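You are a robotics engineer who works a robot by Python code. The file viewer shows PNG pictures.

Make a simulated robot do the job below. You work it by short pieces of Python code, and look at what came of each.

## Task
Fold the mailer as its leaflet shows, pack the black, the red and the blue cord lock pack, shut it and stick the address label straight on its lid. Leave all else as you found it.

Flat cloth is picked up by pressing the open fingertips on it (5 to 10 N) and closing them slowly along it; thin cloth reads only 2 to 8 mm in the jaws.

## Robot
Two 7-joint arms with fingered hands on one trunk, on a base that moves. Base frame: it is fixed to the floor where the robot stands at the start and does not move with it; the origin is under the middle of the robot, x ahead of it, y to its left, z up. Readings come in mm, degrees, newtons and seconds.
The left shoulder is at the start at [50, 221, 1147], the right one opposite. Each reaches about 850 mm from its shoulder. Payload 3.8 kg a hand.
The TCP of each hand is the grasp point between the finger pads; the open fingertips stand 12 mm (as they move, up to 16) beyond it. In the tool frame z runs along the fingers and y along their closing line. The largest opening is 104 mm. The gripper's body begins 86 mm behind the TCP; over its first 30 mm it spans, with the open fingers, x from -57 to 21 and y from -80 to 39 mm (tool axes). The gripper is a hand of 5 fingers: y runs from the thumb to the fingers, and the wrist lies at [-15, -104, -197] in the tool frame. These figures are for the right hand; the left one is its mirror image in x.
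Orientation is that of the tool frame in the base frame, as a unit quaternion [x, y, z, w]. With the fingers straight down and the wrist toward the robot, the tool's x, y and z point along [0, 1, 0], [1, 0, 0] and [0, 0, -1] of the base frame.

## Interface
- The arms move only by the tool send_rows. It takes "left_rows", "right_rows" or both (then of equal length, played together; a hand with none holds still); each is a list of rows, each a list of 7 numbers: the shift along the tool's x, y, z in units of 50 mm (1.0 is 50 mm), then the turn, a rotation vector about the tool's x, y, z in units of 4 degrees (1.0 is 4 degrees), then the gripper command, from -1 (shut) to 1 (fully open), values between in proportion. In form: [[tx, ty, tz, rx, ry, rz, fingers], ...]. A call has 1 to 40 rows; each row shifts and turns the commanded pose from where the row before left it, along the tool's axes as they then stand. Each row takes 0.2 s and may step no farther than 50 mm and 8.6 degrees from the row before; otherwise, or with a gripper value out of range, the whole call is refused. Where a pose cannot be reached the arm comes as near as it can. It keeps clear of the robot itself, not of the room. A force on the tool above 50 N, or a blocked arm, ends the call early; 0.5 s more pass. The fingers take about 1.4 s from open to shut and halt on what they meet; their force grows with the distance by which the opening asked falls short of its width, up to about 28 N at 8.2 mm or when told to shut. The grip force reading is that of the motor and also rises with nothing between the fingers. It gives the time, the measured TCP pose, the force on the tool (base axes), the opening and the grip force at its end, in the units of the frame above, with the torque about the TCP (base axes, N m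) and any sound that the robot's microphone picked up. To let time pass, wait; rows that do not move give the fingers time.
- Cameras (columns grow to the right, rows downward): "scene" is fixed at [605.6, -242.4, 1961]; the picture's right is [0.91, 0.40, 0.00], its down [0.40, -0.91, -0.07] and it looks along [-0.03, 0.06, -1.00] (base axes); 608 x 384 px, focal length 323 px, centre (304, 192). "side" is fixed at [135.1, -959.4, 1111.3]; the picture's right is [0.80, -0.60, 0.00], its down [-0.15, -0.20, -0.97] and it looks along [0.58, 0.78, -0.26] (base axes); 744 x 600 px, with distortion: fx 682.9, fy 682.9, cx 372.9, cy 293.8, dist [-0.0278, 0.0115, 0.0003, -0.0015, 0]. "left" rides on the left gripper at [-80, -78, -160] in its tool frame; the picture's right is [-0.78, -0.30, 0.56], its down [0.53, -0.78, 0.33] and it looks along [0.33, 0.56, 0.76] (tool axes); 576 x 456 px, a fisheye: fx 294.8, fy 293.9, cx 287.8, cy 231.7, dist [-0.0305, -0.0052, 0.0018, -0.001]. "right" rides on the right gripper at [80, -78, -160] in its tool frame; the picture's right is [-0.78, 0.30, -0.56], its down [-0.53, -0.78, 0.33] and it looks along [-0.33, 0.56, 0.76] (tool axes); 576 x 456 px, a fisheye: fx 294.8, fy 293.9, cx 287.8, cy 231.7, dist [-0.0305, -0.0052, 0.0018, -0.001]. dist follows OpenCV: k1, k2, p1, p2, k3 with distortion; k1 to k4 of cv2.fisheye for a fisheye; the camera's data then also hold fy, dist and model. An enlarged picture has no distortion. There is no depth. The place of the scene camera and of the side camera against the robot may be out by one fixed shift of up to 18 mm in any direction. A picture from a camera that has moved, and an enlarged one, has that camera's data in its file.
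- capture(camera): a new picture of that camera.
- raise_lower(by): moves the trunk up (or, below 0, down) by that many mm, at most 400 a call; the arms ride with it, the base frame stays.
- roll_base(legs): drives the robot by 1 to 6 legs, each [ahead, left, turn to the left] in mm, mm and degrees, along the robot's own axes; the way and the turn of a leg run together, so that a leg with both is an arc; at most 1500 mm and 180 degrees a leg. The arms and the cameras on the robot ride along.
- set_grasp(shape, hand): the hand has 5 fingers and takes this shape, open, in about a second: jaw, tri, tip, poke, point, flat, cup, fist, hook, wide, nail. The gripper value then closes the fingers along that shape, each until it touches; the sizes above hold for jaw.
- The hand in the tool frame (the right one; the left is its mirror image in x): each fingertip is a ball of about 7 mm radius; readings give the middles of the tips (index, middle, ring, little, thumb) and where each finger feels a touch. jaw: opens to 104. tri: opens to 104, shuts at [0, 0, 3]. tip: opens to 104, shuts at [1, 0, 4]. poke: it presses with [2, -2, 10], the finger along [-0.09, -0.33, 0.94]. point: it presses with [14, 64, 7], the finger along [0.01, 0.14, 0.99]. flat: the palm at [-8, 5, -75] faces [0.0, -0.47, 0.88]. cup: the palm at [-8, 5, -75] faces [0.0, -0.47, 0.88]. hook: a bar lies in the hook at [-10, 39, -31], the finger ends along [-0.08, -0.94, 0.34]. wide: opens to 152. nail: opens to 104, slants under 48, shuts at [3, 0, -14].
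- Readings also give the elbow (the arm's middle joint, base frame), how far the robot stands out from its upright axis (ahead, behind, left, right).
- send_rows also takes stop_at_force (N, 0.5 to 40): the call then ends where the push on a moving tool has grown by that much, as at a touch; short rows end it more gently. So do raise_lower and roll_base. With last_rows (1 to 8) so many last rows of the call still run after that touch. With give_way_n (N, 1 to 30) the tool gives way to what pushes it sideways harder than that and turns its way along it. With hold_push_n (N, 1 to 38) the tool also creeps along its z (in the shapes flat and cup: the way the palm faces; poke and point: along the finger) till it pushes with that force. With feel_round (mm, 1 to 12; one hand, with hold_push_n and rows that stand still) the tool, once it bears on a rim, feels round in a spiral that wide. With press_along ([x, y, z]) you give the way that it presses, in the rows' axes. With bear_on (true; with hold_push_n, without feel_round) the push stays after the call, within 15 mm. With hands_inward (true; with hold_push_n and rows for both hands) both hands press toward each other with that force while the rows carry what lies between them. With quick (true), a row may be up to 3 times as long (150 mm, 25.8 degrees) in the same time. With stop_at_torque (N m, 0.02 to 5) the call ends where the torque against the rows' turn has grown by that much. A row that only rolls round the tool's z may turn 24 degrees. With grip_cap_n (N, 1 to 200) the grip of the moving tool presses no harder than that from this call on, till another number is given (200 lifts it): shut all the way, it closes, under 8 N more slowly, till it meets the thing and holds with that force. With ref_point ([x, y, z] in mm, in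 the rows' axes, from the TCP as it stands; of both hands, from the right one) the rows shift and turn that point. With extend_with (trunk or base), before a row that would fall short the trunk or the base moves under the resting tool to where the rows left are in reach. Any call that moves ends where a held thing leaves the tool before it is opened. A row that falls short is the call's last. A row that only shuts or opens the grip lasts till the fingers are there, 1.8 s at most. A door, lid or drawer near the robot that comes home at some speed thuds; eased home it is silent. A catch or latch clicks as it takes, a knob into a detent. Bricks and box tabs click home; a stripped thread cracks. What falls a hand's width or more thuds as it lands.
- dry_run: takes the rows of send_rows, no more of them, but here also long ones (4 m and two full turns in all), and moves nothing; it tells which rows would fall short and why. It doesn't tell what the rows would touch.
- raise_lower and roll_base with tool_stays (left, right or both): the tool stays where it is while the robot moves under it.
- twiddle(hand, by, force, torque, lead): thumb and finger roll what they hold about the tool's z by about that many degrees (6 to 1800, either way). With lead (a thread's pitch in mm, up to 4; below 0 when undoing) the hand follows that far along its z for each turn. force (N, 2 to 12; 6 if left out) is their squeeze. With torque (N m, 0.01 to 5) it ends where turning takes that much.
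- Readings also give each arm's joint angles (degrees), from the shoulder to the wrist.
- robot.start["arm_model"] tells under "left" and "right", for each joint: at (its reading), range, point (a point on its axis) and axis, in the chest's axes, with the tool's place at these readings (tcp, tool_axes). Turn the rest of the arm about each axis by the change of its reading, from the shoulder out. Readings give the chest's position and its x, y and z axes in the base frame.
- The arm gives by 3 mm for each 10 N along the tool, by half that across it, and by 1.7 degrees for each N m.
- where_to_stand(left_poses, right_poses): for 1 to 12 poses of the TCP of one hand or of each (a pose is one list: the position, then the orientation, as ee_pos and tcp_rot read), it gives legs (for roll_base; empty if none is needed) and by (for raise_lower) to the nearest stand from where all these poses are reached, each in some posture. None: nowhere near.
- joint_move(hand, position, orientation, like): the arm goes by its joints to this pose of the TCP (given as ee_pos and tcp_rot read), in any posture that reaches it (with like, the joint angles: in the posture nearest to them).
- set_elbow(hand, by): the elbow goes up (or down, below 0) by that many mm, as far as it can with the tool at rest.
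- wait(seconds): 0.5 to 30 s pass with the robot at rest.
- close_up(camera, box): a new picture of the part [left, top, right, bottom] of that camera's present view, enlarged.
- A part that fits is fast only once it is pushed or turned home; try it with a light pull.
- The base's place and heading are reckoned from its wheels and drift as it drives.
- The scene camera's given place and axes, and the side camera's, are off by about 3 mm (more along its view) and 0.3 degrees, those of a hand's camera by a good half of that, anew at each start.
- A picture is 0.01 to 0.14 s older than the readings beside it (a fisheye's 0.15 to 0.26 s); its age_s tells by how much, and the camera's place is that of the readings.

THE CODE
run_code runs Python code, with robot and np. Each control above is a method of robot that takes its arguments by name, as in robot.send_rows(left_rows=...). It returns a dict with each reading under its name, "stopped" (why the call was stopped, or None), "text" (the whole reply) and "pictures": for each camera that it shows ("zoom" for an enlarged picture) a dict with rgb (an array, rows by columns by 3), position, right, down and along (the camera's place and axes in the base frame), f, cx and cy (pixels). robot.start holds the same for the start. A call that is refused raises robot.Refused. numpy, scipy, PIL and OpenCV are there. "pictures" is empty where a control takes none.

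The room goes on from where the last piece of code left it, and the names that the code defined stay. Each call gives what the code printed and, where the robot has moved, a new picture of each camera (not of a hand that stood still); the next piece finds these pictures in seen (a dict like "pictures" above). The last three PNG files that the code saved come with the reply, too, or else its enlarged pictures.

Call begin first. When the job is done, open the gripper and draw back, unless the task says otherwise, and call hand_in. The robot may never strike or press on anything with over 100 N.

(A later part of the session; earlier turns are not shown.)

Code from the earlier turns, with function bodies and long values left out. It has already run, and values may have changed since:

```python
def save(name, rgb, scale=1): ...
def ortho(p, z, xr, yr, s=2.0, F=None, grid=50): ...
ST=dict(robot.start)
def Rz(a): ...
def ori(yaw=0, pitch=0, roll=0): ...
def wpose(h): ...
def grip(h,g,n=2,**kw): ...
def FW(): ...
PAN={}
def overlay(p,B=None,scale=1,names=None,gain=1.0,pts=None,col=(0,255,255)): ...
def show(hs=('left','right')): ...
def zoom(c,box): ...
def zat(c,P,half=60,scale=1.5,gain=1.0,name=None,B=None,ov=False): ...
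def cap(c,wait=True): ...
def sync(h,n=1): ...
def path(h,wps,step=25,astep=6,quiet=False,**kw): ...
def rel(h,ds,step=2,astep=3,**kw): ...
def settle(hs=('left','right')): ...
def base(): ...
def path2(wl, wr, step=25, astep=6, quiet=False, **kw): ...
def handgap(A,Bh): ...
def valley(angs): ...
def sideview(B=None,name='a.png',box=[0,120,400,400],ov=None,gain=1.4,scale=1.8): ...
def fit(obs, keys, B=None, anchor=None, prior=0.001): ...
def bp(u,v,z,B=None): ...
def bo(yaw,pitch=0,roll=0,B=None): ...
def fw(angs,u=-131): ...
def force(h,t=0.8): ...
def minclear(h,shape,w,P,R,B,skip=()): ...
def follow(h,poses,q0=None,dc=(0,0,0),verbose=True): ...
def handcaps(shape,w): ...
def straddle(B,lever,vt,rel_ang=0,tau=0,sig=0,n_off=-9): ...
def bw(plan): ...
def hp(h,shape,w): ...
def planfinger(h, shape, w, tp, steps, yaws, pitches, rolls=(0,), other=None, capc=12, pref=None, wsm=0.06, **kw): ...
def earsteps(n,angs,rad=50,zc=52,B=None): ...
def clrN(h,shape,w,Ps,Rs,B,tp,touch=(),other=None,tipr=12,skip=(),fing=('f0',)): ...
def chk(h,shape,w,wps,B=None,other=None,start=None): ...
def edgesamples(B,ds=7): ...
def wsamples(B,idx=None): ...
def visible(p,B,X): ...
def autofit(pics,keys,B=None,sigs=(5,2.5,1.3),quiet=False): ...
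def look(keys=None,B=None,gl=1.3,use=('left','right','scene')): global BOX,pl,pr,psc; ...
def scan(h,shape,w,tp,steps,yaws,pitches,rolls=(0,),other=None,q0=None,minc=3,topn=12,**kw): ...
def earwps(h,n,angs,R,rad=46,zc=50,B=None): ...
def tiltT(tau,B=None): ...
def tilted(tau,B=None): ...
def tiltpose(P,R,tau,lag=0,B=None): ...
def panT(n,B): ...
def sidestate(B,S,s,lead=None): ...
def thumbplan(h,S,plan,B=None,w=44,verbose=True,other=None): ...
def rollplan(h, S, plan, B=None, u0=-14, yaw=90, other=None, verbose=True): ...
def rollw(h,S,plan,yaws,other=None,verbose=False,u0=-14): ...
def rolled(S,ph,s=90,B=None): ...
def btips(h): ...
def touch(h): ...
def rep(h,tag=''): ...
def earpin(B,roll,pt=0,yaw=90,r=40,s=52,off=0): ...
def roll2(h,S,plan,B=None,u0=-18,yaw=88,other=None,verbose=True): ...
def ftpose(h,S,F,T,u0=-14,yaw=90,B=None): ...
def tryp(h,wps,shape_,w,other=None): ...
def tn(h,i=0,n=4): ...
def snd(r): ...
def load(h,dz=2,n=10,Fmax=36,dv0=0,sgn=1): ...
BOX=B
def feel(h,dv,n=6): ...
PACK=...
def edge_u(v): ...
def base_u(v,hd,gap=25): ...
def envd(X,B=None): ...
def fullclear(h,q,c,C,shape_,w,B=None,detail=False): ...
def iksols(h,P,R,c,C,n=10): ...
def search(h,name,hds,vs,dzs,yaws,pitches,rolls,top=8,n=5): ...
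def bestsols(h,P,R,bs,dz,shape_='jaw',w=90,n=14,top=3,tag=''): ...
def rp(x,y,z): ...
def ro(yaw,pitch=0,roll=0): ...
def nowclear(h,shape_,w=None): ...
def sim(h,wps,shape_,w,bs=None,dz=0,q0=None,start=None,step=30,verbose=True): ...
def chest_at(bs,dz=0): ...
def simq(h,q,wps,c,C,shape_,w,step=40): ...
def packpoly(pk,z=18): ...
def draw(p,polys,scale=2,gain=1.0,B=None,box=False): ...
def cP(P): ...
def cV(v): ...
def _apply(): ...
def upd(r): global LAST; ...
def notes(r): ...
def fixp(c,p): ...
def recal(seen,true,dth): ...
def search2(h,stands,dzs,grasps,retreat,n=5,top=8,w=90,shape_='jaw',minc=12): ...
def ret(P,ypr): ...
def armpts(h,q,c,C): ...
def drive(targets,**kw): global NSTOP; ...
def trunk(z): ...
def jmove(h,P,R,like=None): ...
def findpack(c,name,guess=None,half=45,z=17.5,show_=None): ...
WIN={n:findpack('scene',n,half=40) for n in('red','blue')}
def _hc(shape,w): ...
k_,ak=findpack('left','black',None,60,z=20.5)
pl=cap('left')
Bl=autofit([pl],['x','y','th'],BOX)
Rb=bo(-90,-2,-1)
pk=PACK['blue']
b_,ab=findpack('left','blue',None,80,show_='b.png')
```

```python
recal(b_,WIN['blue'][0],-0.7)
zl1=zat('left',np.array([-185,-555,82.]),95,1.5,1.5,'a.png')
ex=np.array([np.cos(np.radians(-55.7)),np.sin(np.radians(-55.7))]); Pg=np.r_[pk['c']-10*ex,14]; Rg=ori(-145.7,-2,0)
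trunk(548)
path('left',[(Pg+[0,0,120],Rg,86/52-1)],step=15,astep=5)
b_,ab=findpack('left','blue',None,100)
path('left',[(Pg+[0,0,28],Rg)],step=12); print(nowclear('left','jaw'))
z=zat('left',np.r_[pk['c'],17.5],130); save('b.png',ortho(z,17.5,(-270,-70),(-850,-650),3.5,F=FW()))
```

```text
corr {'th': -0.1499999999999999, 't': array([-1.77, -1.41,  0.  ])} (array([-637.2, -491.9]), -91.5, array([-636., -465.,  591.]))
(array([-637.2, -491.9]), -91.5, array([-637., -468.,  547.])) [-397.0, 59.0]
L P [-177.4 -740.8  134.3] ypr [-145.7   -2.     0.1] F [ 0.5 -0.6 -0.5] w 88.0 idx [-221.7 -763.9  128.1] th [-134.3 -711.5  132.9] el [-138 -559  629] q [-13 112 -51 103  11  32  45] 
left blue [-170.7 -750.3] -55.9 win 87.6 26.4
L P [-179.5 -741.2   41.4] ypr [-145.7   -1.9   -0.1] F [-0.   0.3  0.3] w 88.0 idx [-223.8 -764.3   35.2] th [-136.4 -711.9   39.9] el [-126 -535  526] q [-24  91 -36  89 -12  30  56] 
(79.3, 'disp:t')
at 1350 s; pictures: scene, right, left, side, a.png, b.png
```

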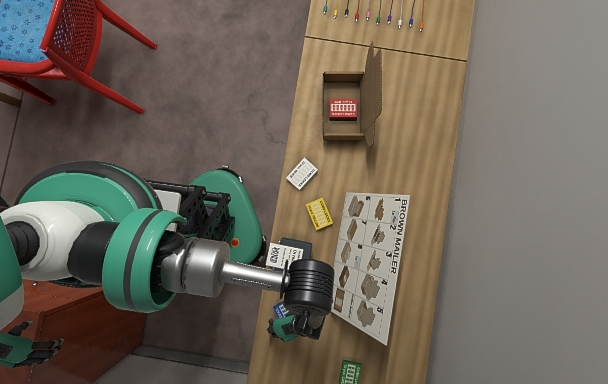

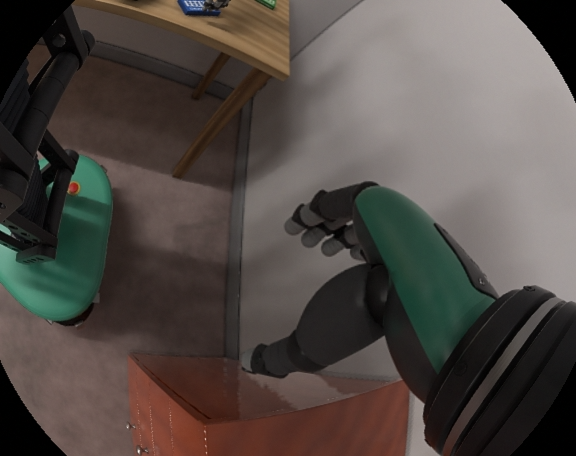

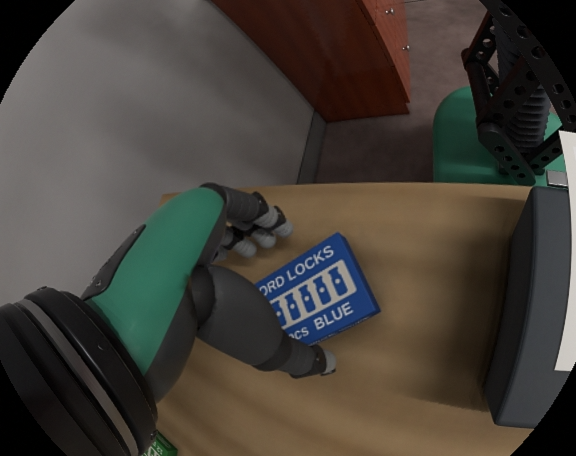

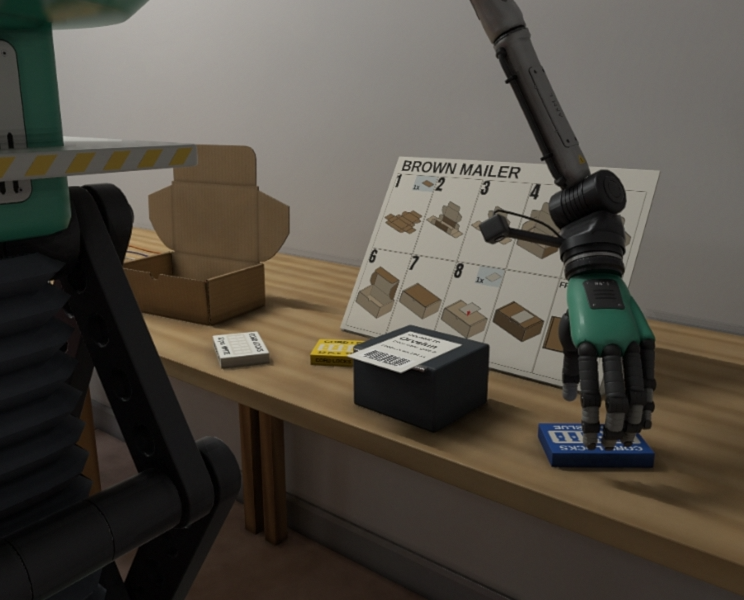

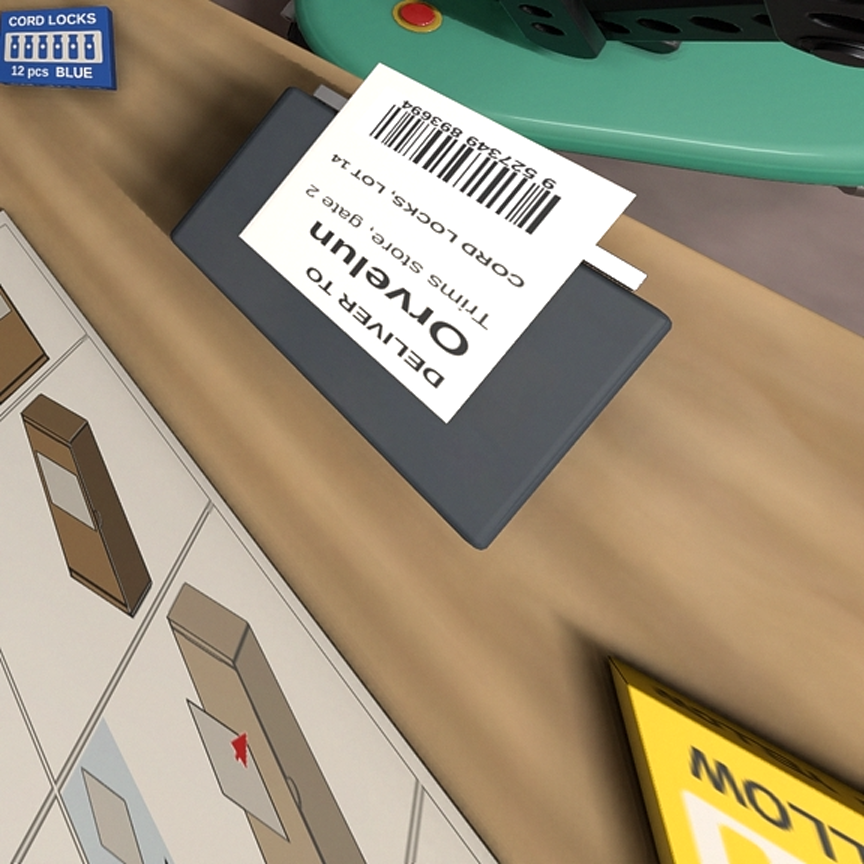

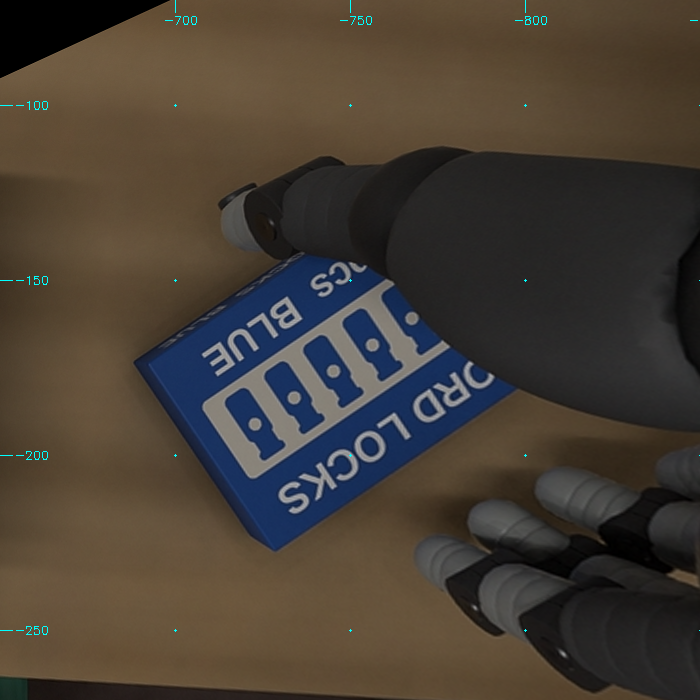

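```python
r=path('left',[(Pg+[1,0,8],Rg),(Pg+[1,0,-3],Rg)],step=4,stop_at_force=3)
P=wpose('left')[0]
path('left',[(np.r_[Pg[:2]+[1,0],(P[2]+2.5) if r['stopped'] else 13.5],Rg)],step=2)
grip('left',-1,n=4,grip_cap_n=10); show('left'); GRASP=wpose('left')
if 56<ST['left_grip_width']<64:
    rel('left',[[0,0,30]],step=6,quiet=True)
    path('left',[(Pg+[0,0,140],Rg),(rp(130,520,245),ro(-10,8))],step=15,astep=4)
    trunk(590)
```

```text
> stopped in row 9 (left hand): the force on the tool changed by as much as was asked
L P [-178.  -742.6   14.9] ypr [-145.7   -1.8    0.1] F [-0.3  0.3  1.5] w 87.7 idx [-222.3 -765.7    8.8] th [-135.  -713.3   13.4] el [-128 -522  488] q [-20  83 -36  83 -23  32  61] {'touch': [None, [8.9, 51.2, 12.1], None, None, None]}
L P [-177.6 -740.4   16.8] ypr [-145.7   -2.     0.1] F [-0.5  0.5  0.2] w 87.1 idx [-221.9 -763.6   10.6] th [-134.5 -711.2   15.4] el [-131 -524  497] q [-21  84 -36  84 -22  32  61] 
L P [-177.3 -740.4   16.7] ypr [-145.7   -2.     0.1] F [1.2 0.  0.7] w 59.3 idx [-210.1 -755.9   12.2] th [-145.  -717.3   16.1] el [-132 -524  493] q [-21  84 -36  84 -22  32  61] {'touch': [[-5.4, 30.3, 4.0], [11.0, 31.1, 4.1], [28.3, 29.8, 0.3], None, [-0.4, -35.2, 3.3]]}
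L P [-122.1 -634.1  243.3] ypr [-101.8    7.9   -0.2] F [-0.   0.5  0. ] w 59.8 idx [-135.  -668.2  245. ] th [-113.7 -595.4  235.2] el [-194 -447  730] q [ 21 137 -99 121  49  39  29] {'touch': [[-6.6, 31.6, 4.1], [11.1, 30.0, 4.2], [28.2, 29.9, 0.6], None, [0.9, -33.3, 2.7]]}
(array([-637.2, -491.9]), -91.5, array([-638., -464.,  587.])) [-439.0, 17.0]
at 1364 s; pictures: scene, right, left, side
```

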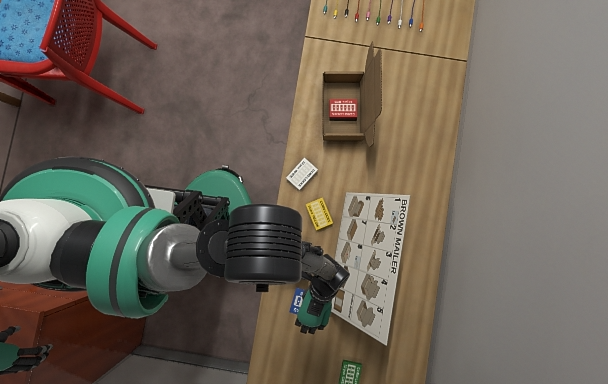

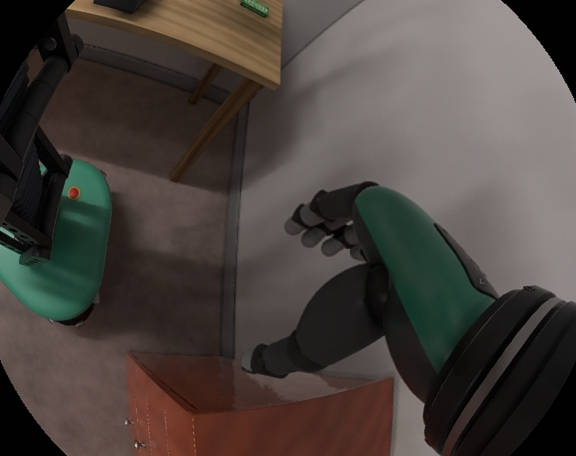

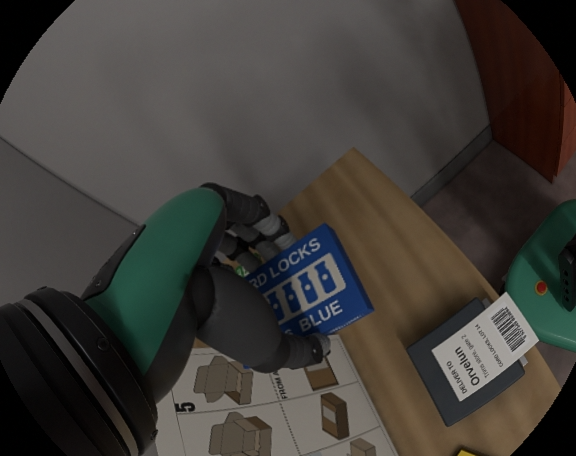

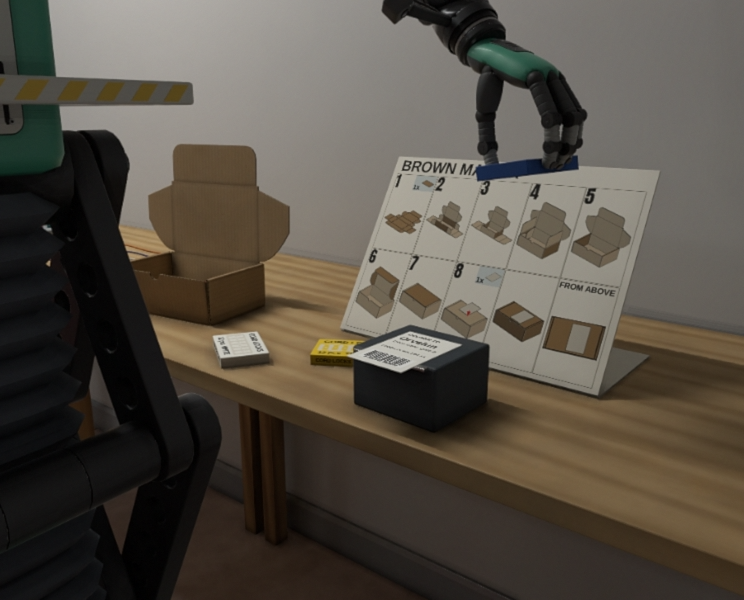

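```python
drive([(-665,105,None)])
show('left')
path('left',[(bp(-55,10,270),bo(-90,8,-2))],step=15)
pl=cap('left'); Bl=autofit([pl],['x','y','th'],BOX,sigs=(9,5,2.5,1.3)); save('a.png',overlay(pl,Bl,scale=2,gain=1.4))
```

```text
(array([-667.2,  102.1]), -92.0, array([-662.,  134.,  588.]))
L P [-148.6  -40.   285.6] ypr [-102.2    7.8   -0.1] F [-0.5 -0.4 -1.4] w 59.4 idx [-162.6  -73.8  286.2] th [-141.1   -2.1  277.4] el [-225  154  770] q [ 21 137 -99 121  48  38  30] {'touch': [[-7.4, 30.4, 4.4], [10.4, 30.2, 3.8], [28.2, 29.5, -0.2], None, [-1.0, -34.7, 3.3]]}
L P [-113.8   14.   270.6] ypr [-84.3   8.2  -1.8] F [0.9 0.  0.2] w 59.7 idx [-116.4  -21.5  272.2] th [-117.5   53.   262.2] el [-223  186  754] q [  29  138 -112  119   58   38   28] {'touch': [[-5.8, 30.7, 4.2], [10.6, 31.3, 3.9], [27.0, 29.2, 0.3], None, [0.8, -34.8, 3.6]]}
{'x': -36.4, 'y': -7.3, 'th': 16.4}
at 1370 s; pictures: scene, right, left, side, a.png
```

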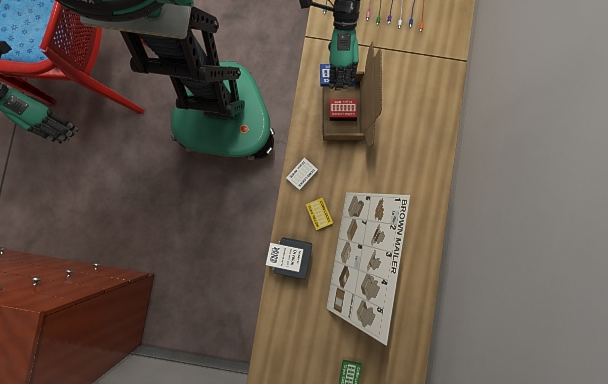

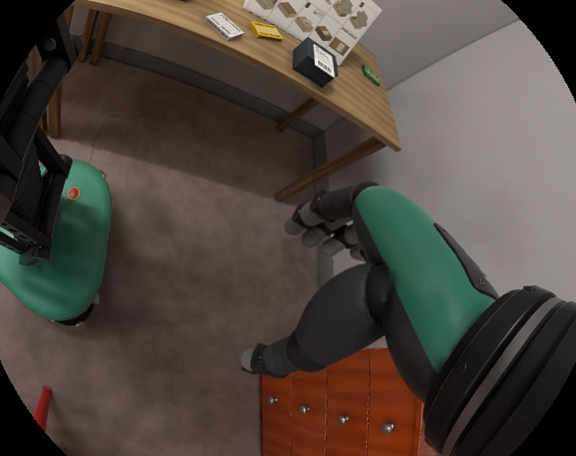

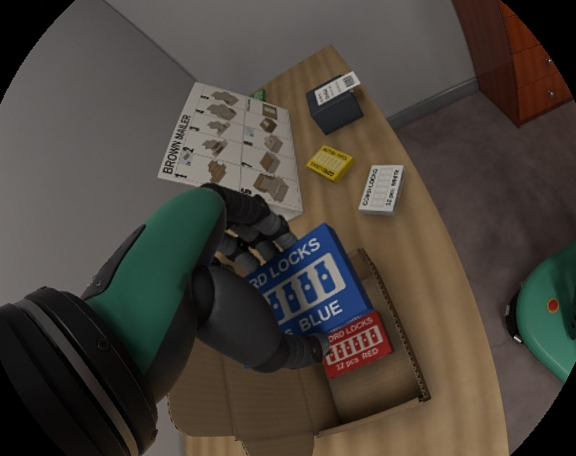

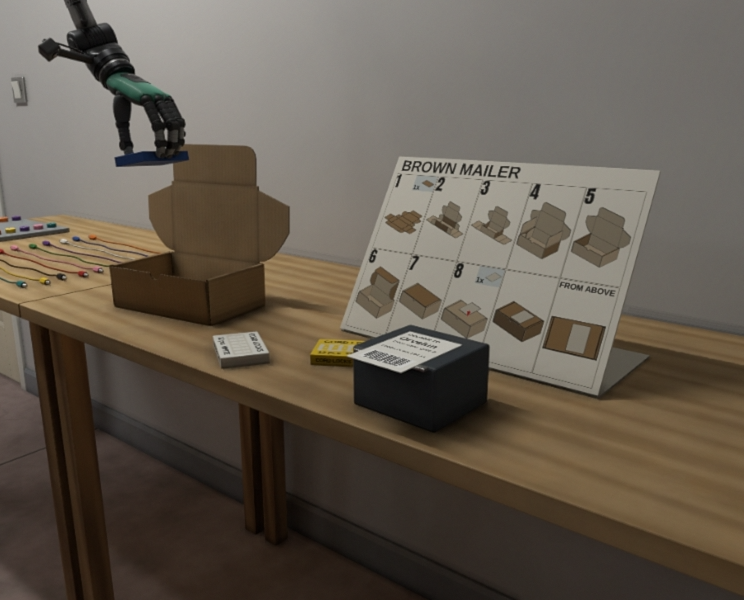

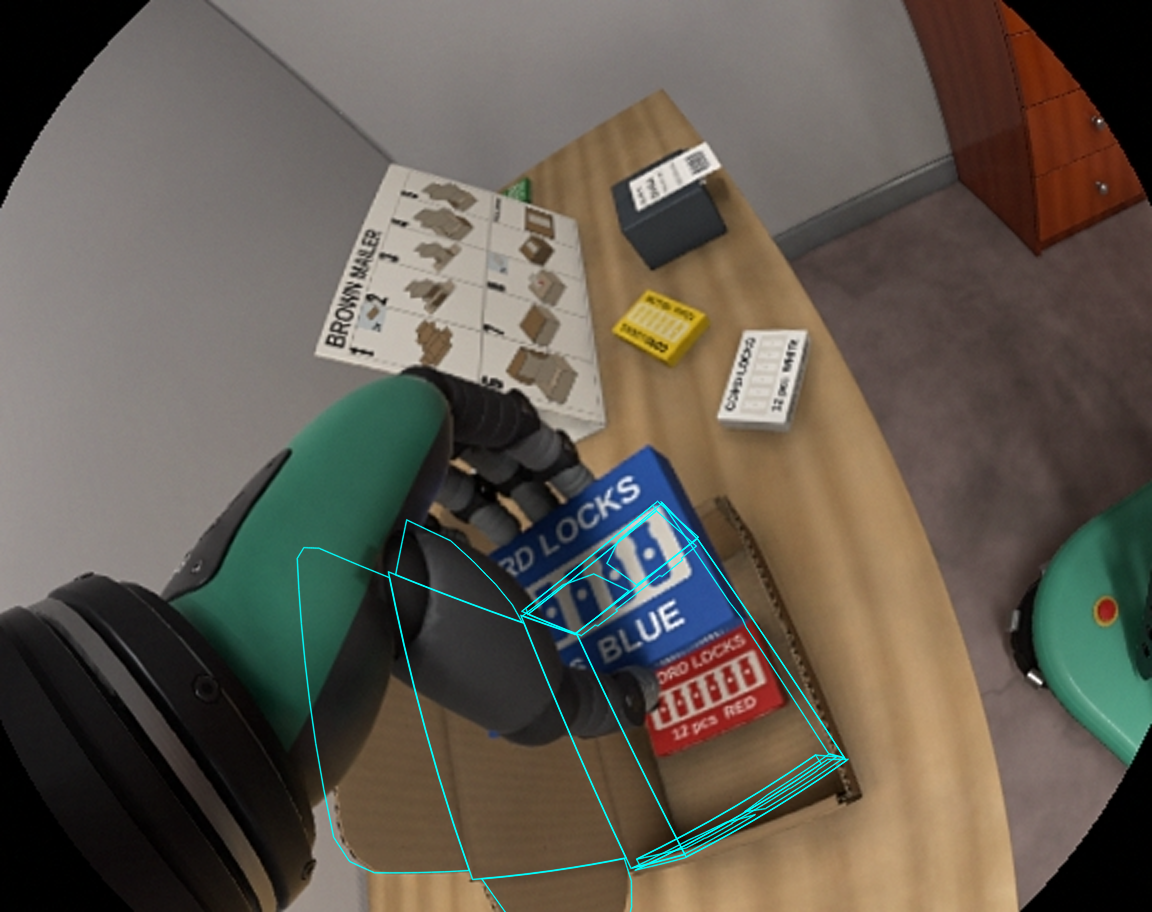

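```python
Bl=autofit([pl],['x','y','th'],BOX,sigs=(3,2,1.3)); save('a.png',overlay(pl,Bl,scale=2,gain=1.4)); save('b.png',overlay(pl,BOX,scale=2,gain=1.4))
```

```text
{'x': -59.7, 'y': 5.1, 'th': 4.9}
at 1370 s; pictures: a.png, b.png
```

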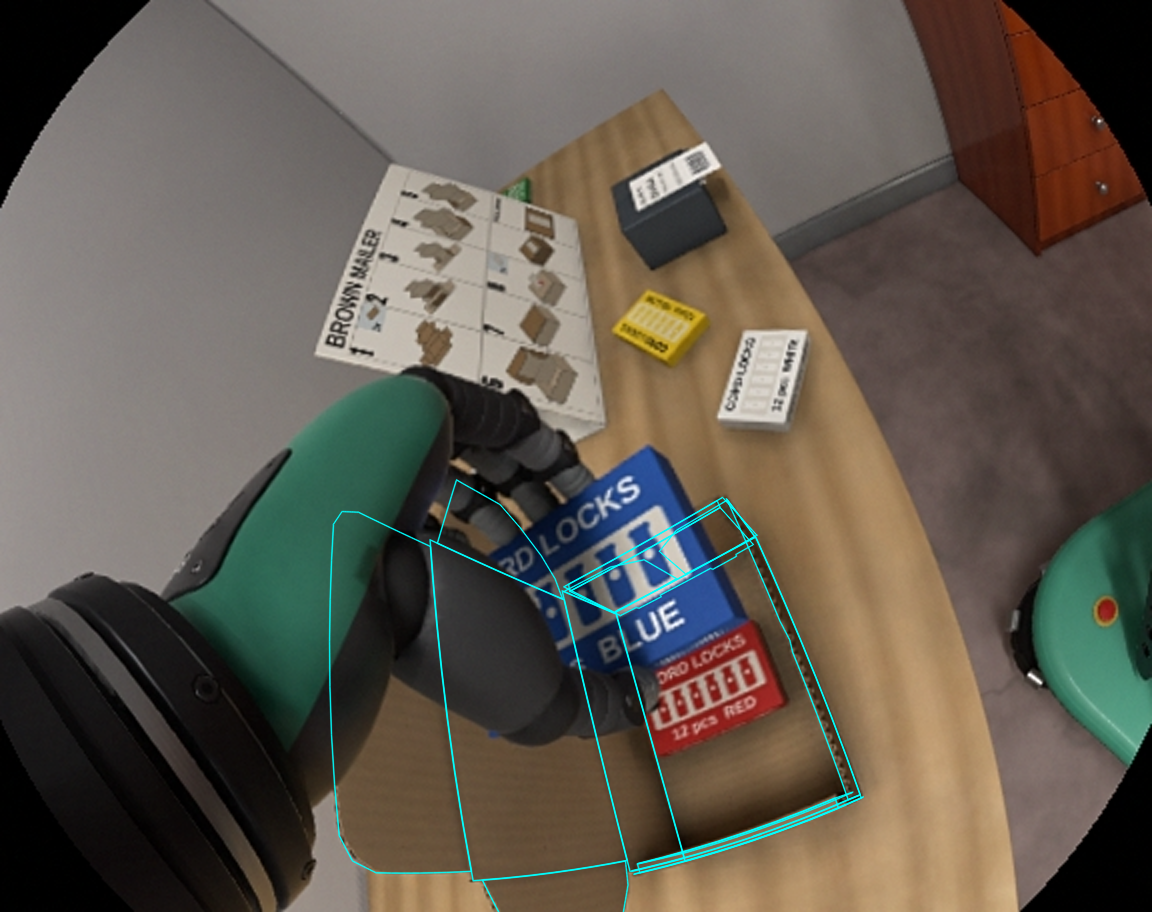

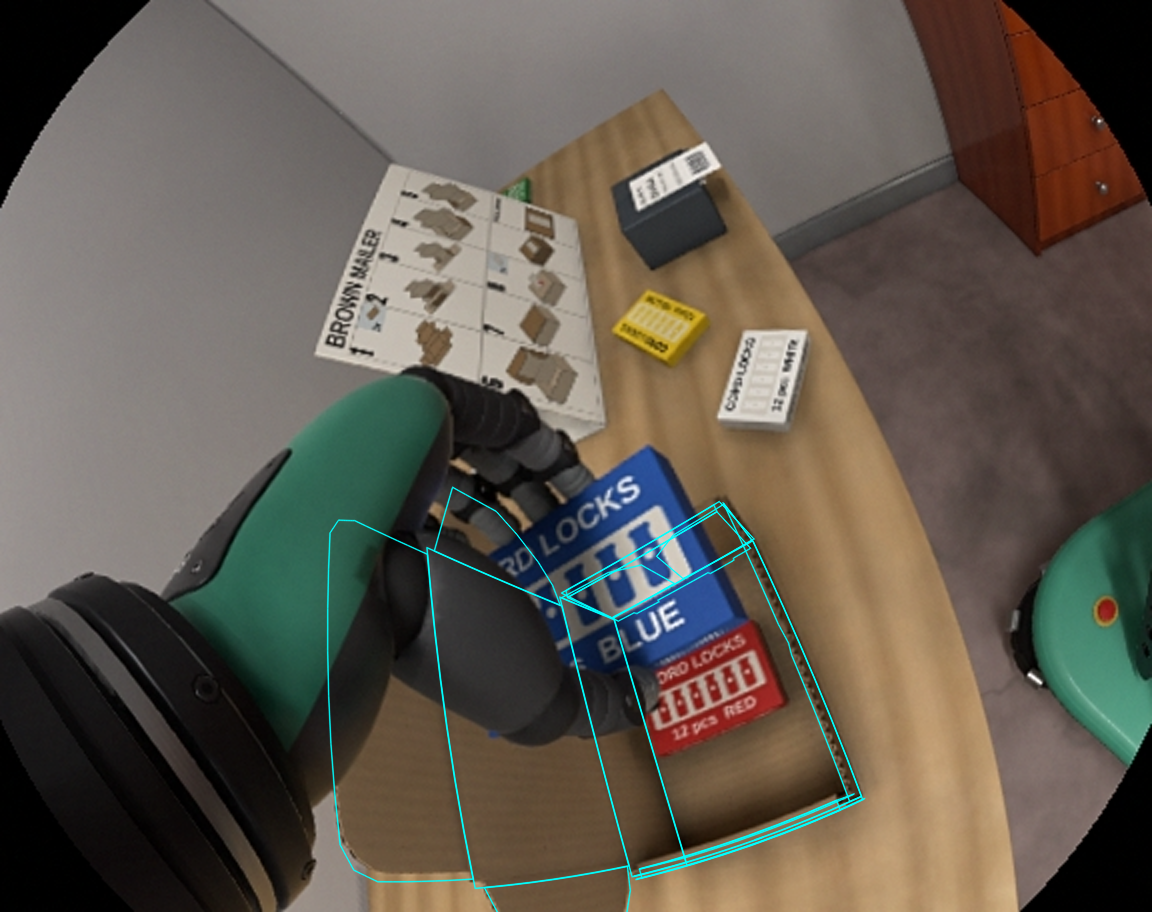

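```python
recal([-59.7,5.1],[-58.5,8.0],1.0)
trunk(545)
Rb=bo(-90,-2,-1)
path('left',[(bp(-16,-4,125),bo(-90,-2,-2)),(bp(-8,-8,68),Rb)],step=12); print(nowclear('left','jaw'))
r=path('left',[(bp(-6,-8,48),Rb)],step=2,stop_at_force=2.5)
if r['stopped']:
    grip('left',86/52-1,n=3); show('left')
    settle(('left',)); rel('left',[[0,0,8]],step=3,quiet=True)
    path('left',[(bp(-14,-8,130),Rb),(bp(-45,0,230),bo(-90,6,-2))],step=15)
    trunk(590)
    path('left',[(bp(-80,0,300),bo(-100,12,0))],step=15); print(nowclear('left','jaw'))
    z=zat('left',bp(0,0,40),90,1.5,1.5,'a.png')
```

```text
corr {'th': 0.8500000000000001, 't': array([ 1.63, -8.  ,  0.  ])} (array([-667.7,   94.5]), -91.0, array([-663.,  127.,  588.]))
(array([-667.7,   94.5]), -91.0, array([-663.,  125.,  544.])) [-394.0, 62.0]
L P [-65.4  -2.   68.9] ypr [-83.9  -2.1  -1.2] F [ 0.2 -0.3 -0.3] w 60.7 idx [-68.  -37.2  64.1] th [-70.4  37.9  67.4] el [-154  115  584] q [  30  105 -115   92   70   32   24] {'touch': [[-5.6, 31.7, 4.6], [11.1, 30.2, 5.2], [27.5, 29.6, 0.2], None, [-1.1, -35.2, 3.5]]}
(20.5, 'box:wristA')
  > stopped in row 11 (left hand): the force on the tool changed by as much as was asked
L P [-63.5  -0.9  52.8] ypr [-83.8  -2.2  -1. ] F [ 0.1 -0.   0.6] w 60.6 idx [-66.  -36.1  48. ] th [-67.3  39.1  51.2] el [-152  104  569] q [  30  102 -117   89   72   34   23] {'touch': [[-6.3, 30.4, 4.0], [10.8, 30.2, 3.9], [27.1, 30.8, -0.5], None, [-0.9, -34.7, 2.5]]}
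L P [-63.6  -0.9  52.4] ypr [-83.8  -2.1  -1.1] F [-0.7 -0.3 -0.9] w 87.6 idx [-64.4 -49.   47.5] th [-69.5  50.2  51.3] el [-152  104  569] q [  30  102 -117   88   72   34   23] 
L P [-103.     3.7  228.7] ypr [-84.4   5.9  -1.9] F [-1.  -0.6 -0.2] w 87.6 idx [-104.2  -44.7  230.6] th [-108.5   54.1  220.4] el [-222  156  718] q [  23  136 -107  117   60   39   30] 
(array([-667.7,   94.5]), -91.0, array([-664.,  127.,  590.])) [-440.0, 16.0]
L P [-138.7    0.6  299.8] ypr [-94.1  12.   -0.3] F [-0.3 -0.3 -0.3] w 87.6 idx [-147.9  -46.4  306.5] th [-135.5   50.1  286.2] el [-235  169  775] q [  24  140 -109  122   54   46   25] 
(126.7, 'box:f3')
at 1387 s; pictures: scene, left, side, a.png
```

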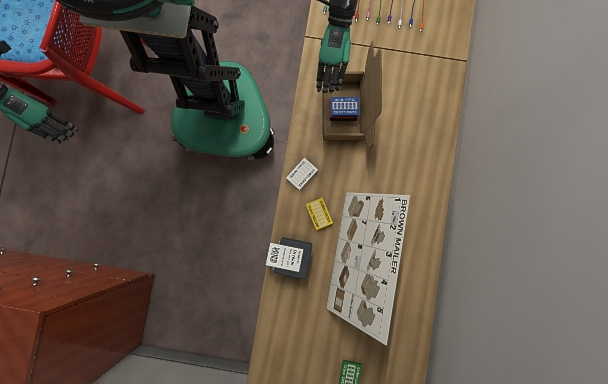

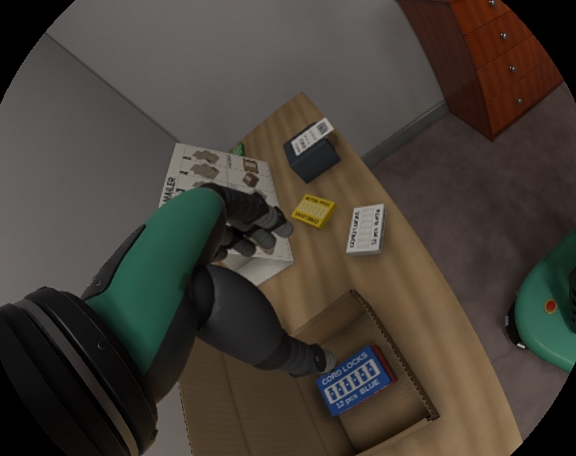

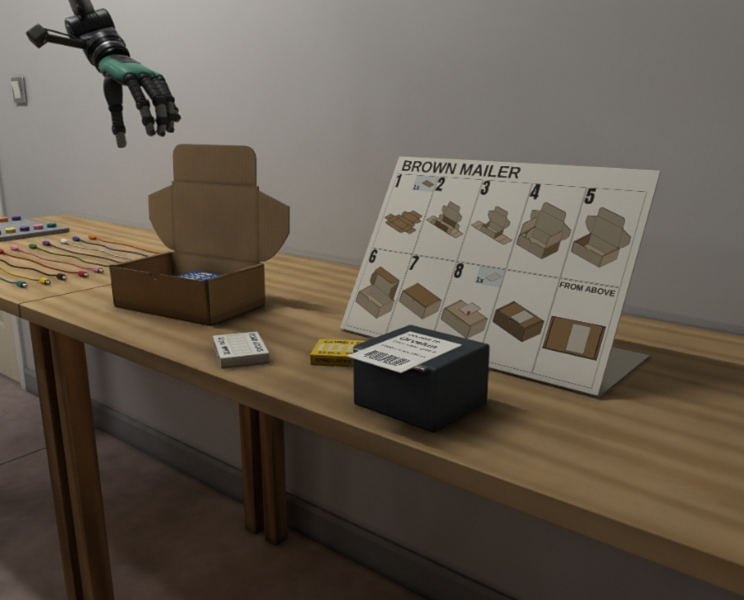

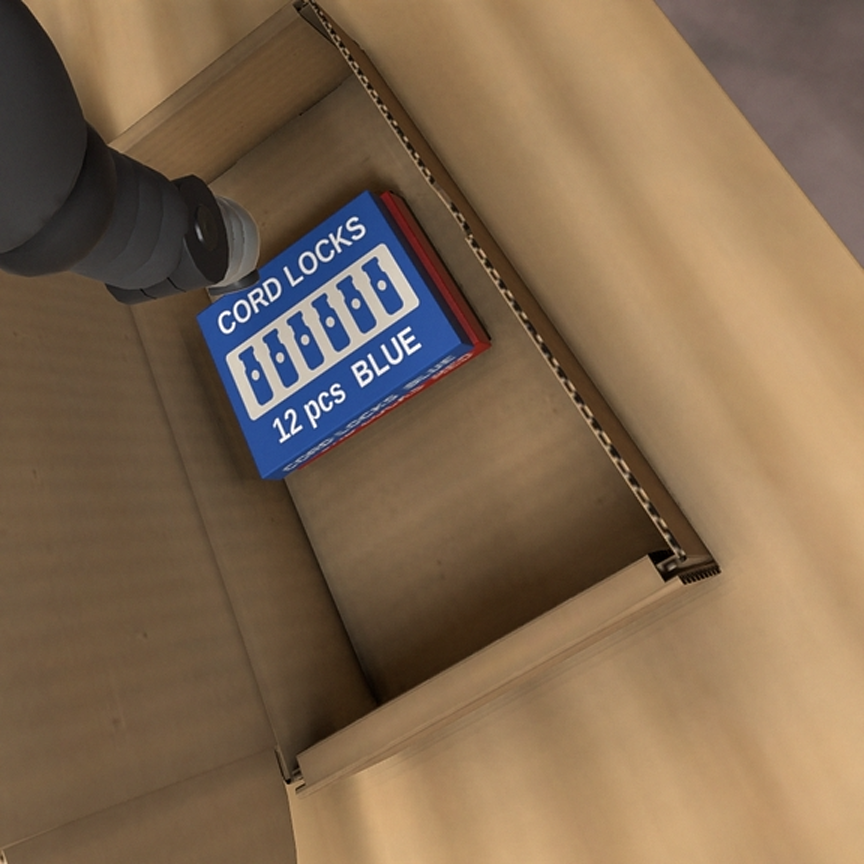

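```python
for n in ('lid','tuck','dustL','front','spineL','inL'): print(n,PAN[n]['poly'][:,:2].round(1).tolist())
print({k:v for k,v in PAN['dustL'].items() if k!='poly'})
path('left',[(rp(130,620,380),ro(0,28))],step=20,astep=5)
drive([(-600,20,None),(None,None,6)])
show('left'); show('right')
```

```text
lid [[143.4, -102.0], [276.7, -102.0], [276.7, 102.0], [143.4, 102.0]]
tuck [[276.7, -97.0], [331.3, -97.0], [342.4, -91.9], [347.4, -80.8], [347.4, 80.8], [342.4, 91.9], [331.3, 97.0], [276.7, 97.0]]
dustL [[145.4, 102.0], [149.5, 119.2], [161.6, 136.4], [181.8, 154.5], [202.0, 167.7], [247.4, 167.7], [270.7, 102.0]]
front [[-68.7, -110.1], [-68.7, 110.1], [-143.4, 110.1], [-143.4, 11.1], [-133.3, 0.0], [-143.4, -11.1], [-143.4, -110.1]]
spineL [[-65.6, 187.4], [65.6, 187.4], [65.6, 193.9], [-65.6, 193.9]]
inL [[-65.6, 193.9], [-64.6, 267.6], [-48.5, 267.6], [-47.5, 271.2], [-25.2, 271.2], [-24.2, 267.6], [24.2, 267.6], [25.2, 271.2], [47.5, 271.2], [48.5, 267.6], [64.6, 267.6], [65.6, 193.9]]
{'par': 'lid', 'h0': array([ -1.01, 102.01,   0.  ]), 'h1': array([  1.01, 102.01,   0.  ])}
L P [-49.7 -48.4 380.7] ypr [-91.2  28.   -0.5] F [-0.8  0.4 -0.1] w 87.6 idx [-56.4 -92.1 400.3] th [-49.3  -4.5 354. ] el [-229  182  764] q [  28  139 -105  105   56   61   38] 
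(array([-600.1,   24.7]), 3.1, array([-626.,   23.,  590.]))
L P [-493.4  647.9  381.4] ypr [ 2.8 28.1 -0.3] F [-0.1  0.7  0.4] w 87.6 idx [-449.4  644.3  401.1] th [-537.2  645.3  354.6] el [-708  453  769] q [  28  139 -105  105   56   61   38] 
R P [-264.3 -164.8  283.5] ypr [68.  -1.6 -4.9] F [ 0.4 -0.3  0.5] w 85.5 idx [-250.5 -116.1  277.7] th [-283.3 -212.   282. ] el [-528 -484  557] q [  7  85 -27 134  81 -44 -24]
at 1395 s; pictures: scene, right, left, side
```

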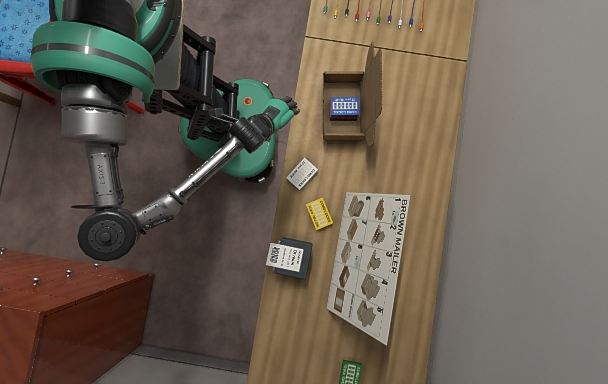

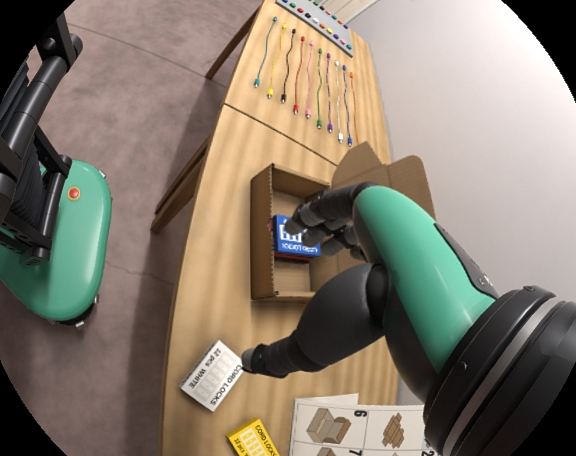

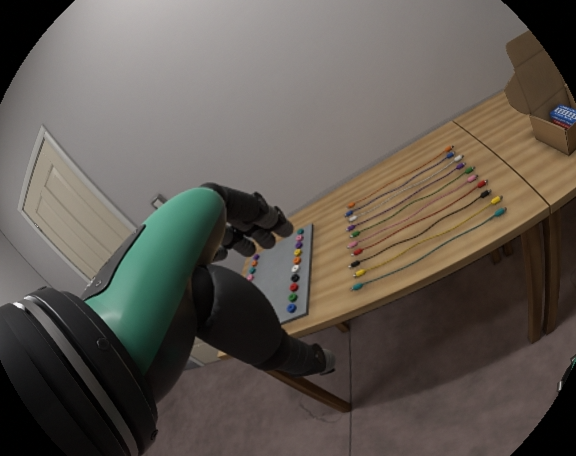

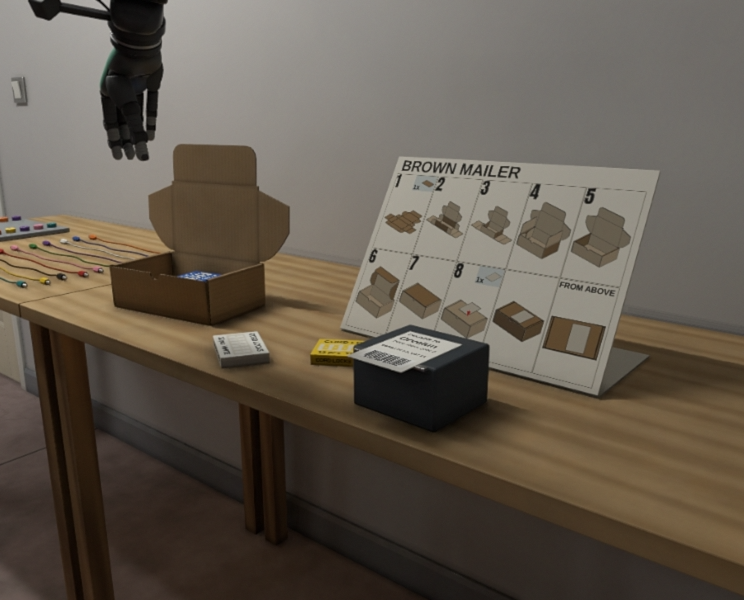

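```python
show(); print(base())
r=jmove('left',rp(440,330,400),ro(0,32),like=[4,53,-8,129,18,-44,38])
```

```text
L P [-493.4  647.9  381.4] ypr [ 2.8 28.1 -0.3] F [-0.1  0.7  0.4] w 87.6 idx [-449.4  644.3  401.1] th [-537.2  645.3  354.6] el [-708  453  769] q [  28  139 -105  105   56   61   38] 
R P [-264.3 -164.8  283.5] ypr [68.  -1.6 -4.9] F [ 0.4 -0.3  0.5] w 85.5 idx [-250.5 -116.1  277.7] th [-283.3 -212.   282. ] el [-528 -484  557] q [  7  85 -27 134  81 -44 -24] 
(array([-600.1,   24.7]), 3.1, array([-626.,   23.,  590.]))
L P [-178.7  379.2  400.1] ypr [ 3.1 31.9  0.2] F [ 0.2 -0.4 -0.3] w 87.6 idx [-136.   375.5  422.6] th [-220.6  376.7  370.4] el [-674  494  452] q [-35  56  29 139  25 -44  41]
at 1399 s; pictures: scene, left, side
```

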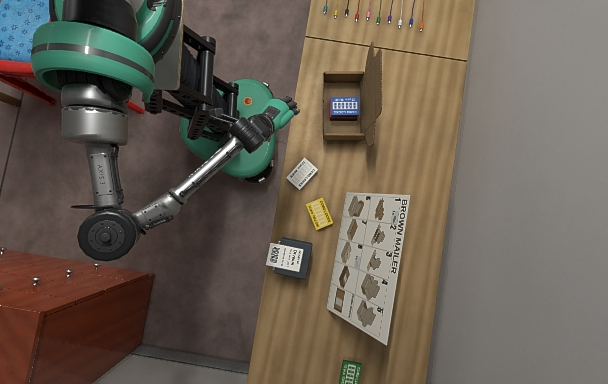

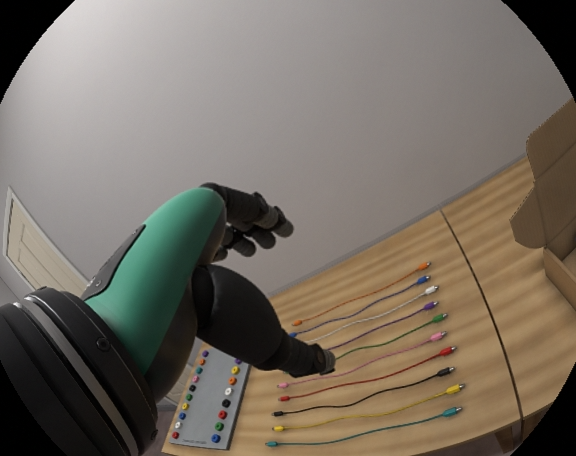

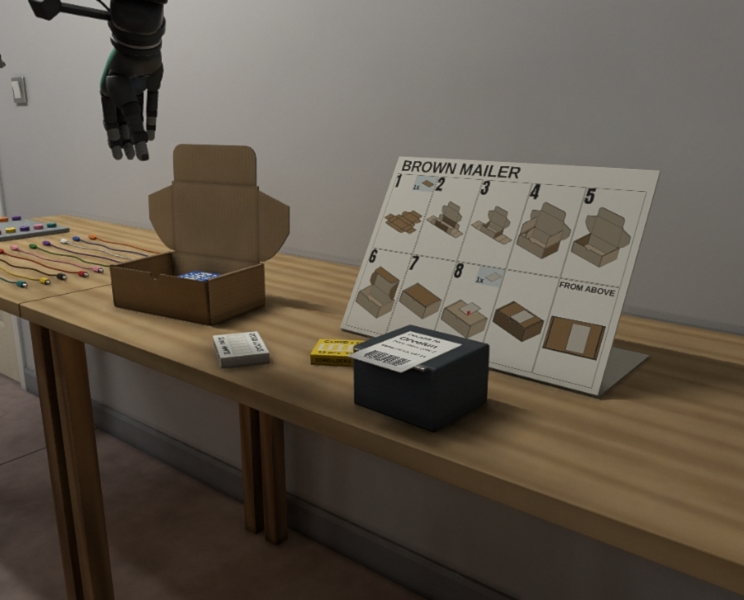

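```python
wl=[(np.array([-150,215,330.]),ori(-12,25))]
wr=[(np.array([-150,-165,330.]),ori(15,25))]
sim('left',wl,'jaw',88); sim('right',wr,'jaw',86)
```

```text
[-150.  215.  330.] (157.1, 'box:f0') err 0.0 mg 5 [  2  50 -20 133  16 -52  37] el [-575.  464.  395.]
[-150. -165.  330.] (163.2, 'box:f0') err 0.0 mg 7 [  6  78 -30 136   9 -43  68] el [-526. -475.  516.]
at 1399 s; pictures: none, as the robot has not moved
```

```python
wl=[(np.array([-130,205,320.]),ori(-12,25))]
wr=[(np.array([-130,-155,320.]),ori(15,25))]
path2(wl,wr,step=30,astep=6)
B0=dict(BOX)
pr=cap('right'); pl=cap('left',False); psc=zoom('scene',[270,10,450,190])
keys=['x','y','th','back','lid']
Bl=autofit([pl],keys,B0); Br=autofit([pr],keys,B0); Bs=autofit([psc],['x','y','th'],B0); Bb=autofit([pl,pr],keys+['front','tuck','dustL','dustR'],B0)
save('a.png',overlay(pr,Bb,scale=2)); save('b.png',overlay(pl,Bb,scale=2,gain=1.3)); save('c.png',overlay(psc,B0,scale=2))
```

```text
L P [-129.   202.1  319.5] ypr [-12.2  25.1   0.1] F [ 0.5 -0.6  0.1] w 87.6 idx [-86.5 186.9 336.8] th [-173.2  211.3  295. ] el [-551  454  390] q [  8  48 -26 128  14 -52  38] 
R P [-130.4 -153.8  321.1] ypr [14.8 24.9 -0.1] F [ 0.6  0.3 -0.1] w 85.5 idx [ -86.1 -135.9  338.8] th [-173.8 -165.2  297. ] el [-534 -444  437] q [  0  61 -20 132  14 -47  49] 
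{'x': -63.9, 'y': -13.9, 'th': 3.6, 'back': 85.9, 'lid': 2.4}
{'x': -62.5, 'y': -18.2, 'th': 4.7, 'back': 85.7, 'lid': 1.3}
{'x': -59.4, 'y': 6.2, 'th': 5.8}
{'x': -63.0, 'y': -16.2, 'th': 4.1, 'back': 86.4, 'lid': 0.3, 'front': 87.0, 'tuck': 2.5, 'dustL': -0.1, 'dustR': 0.6}
at 1403 s; pictures: scene, right, left, side, a.png, b.png, c.png
```

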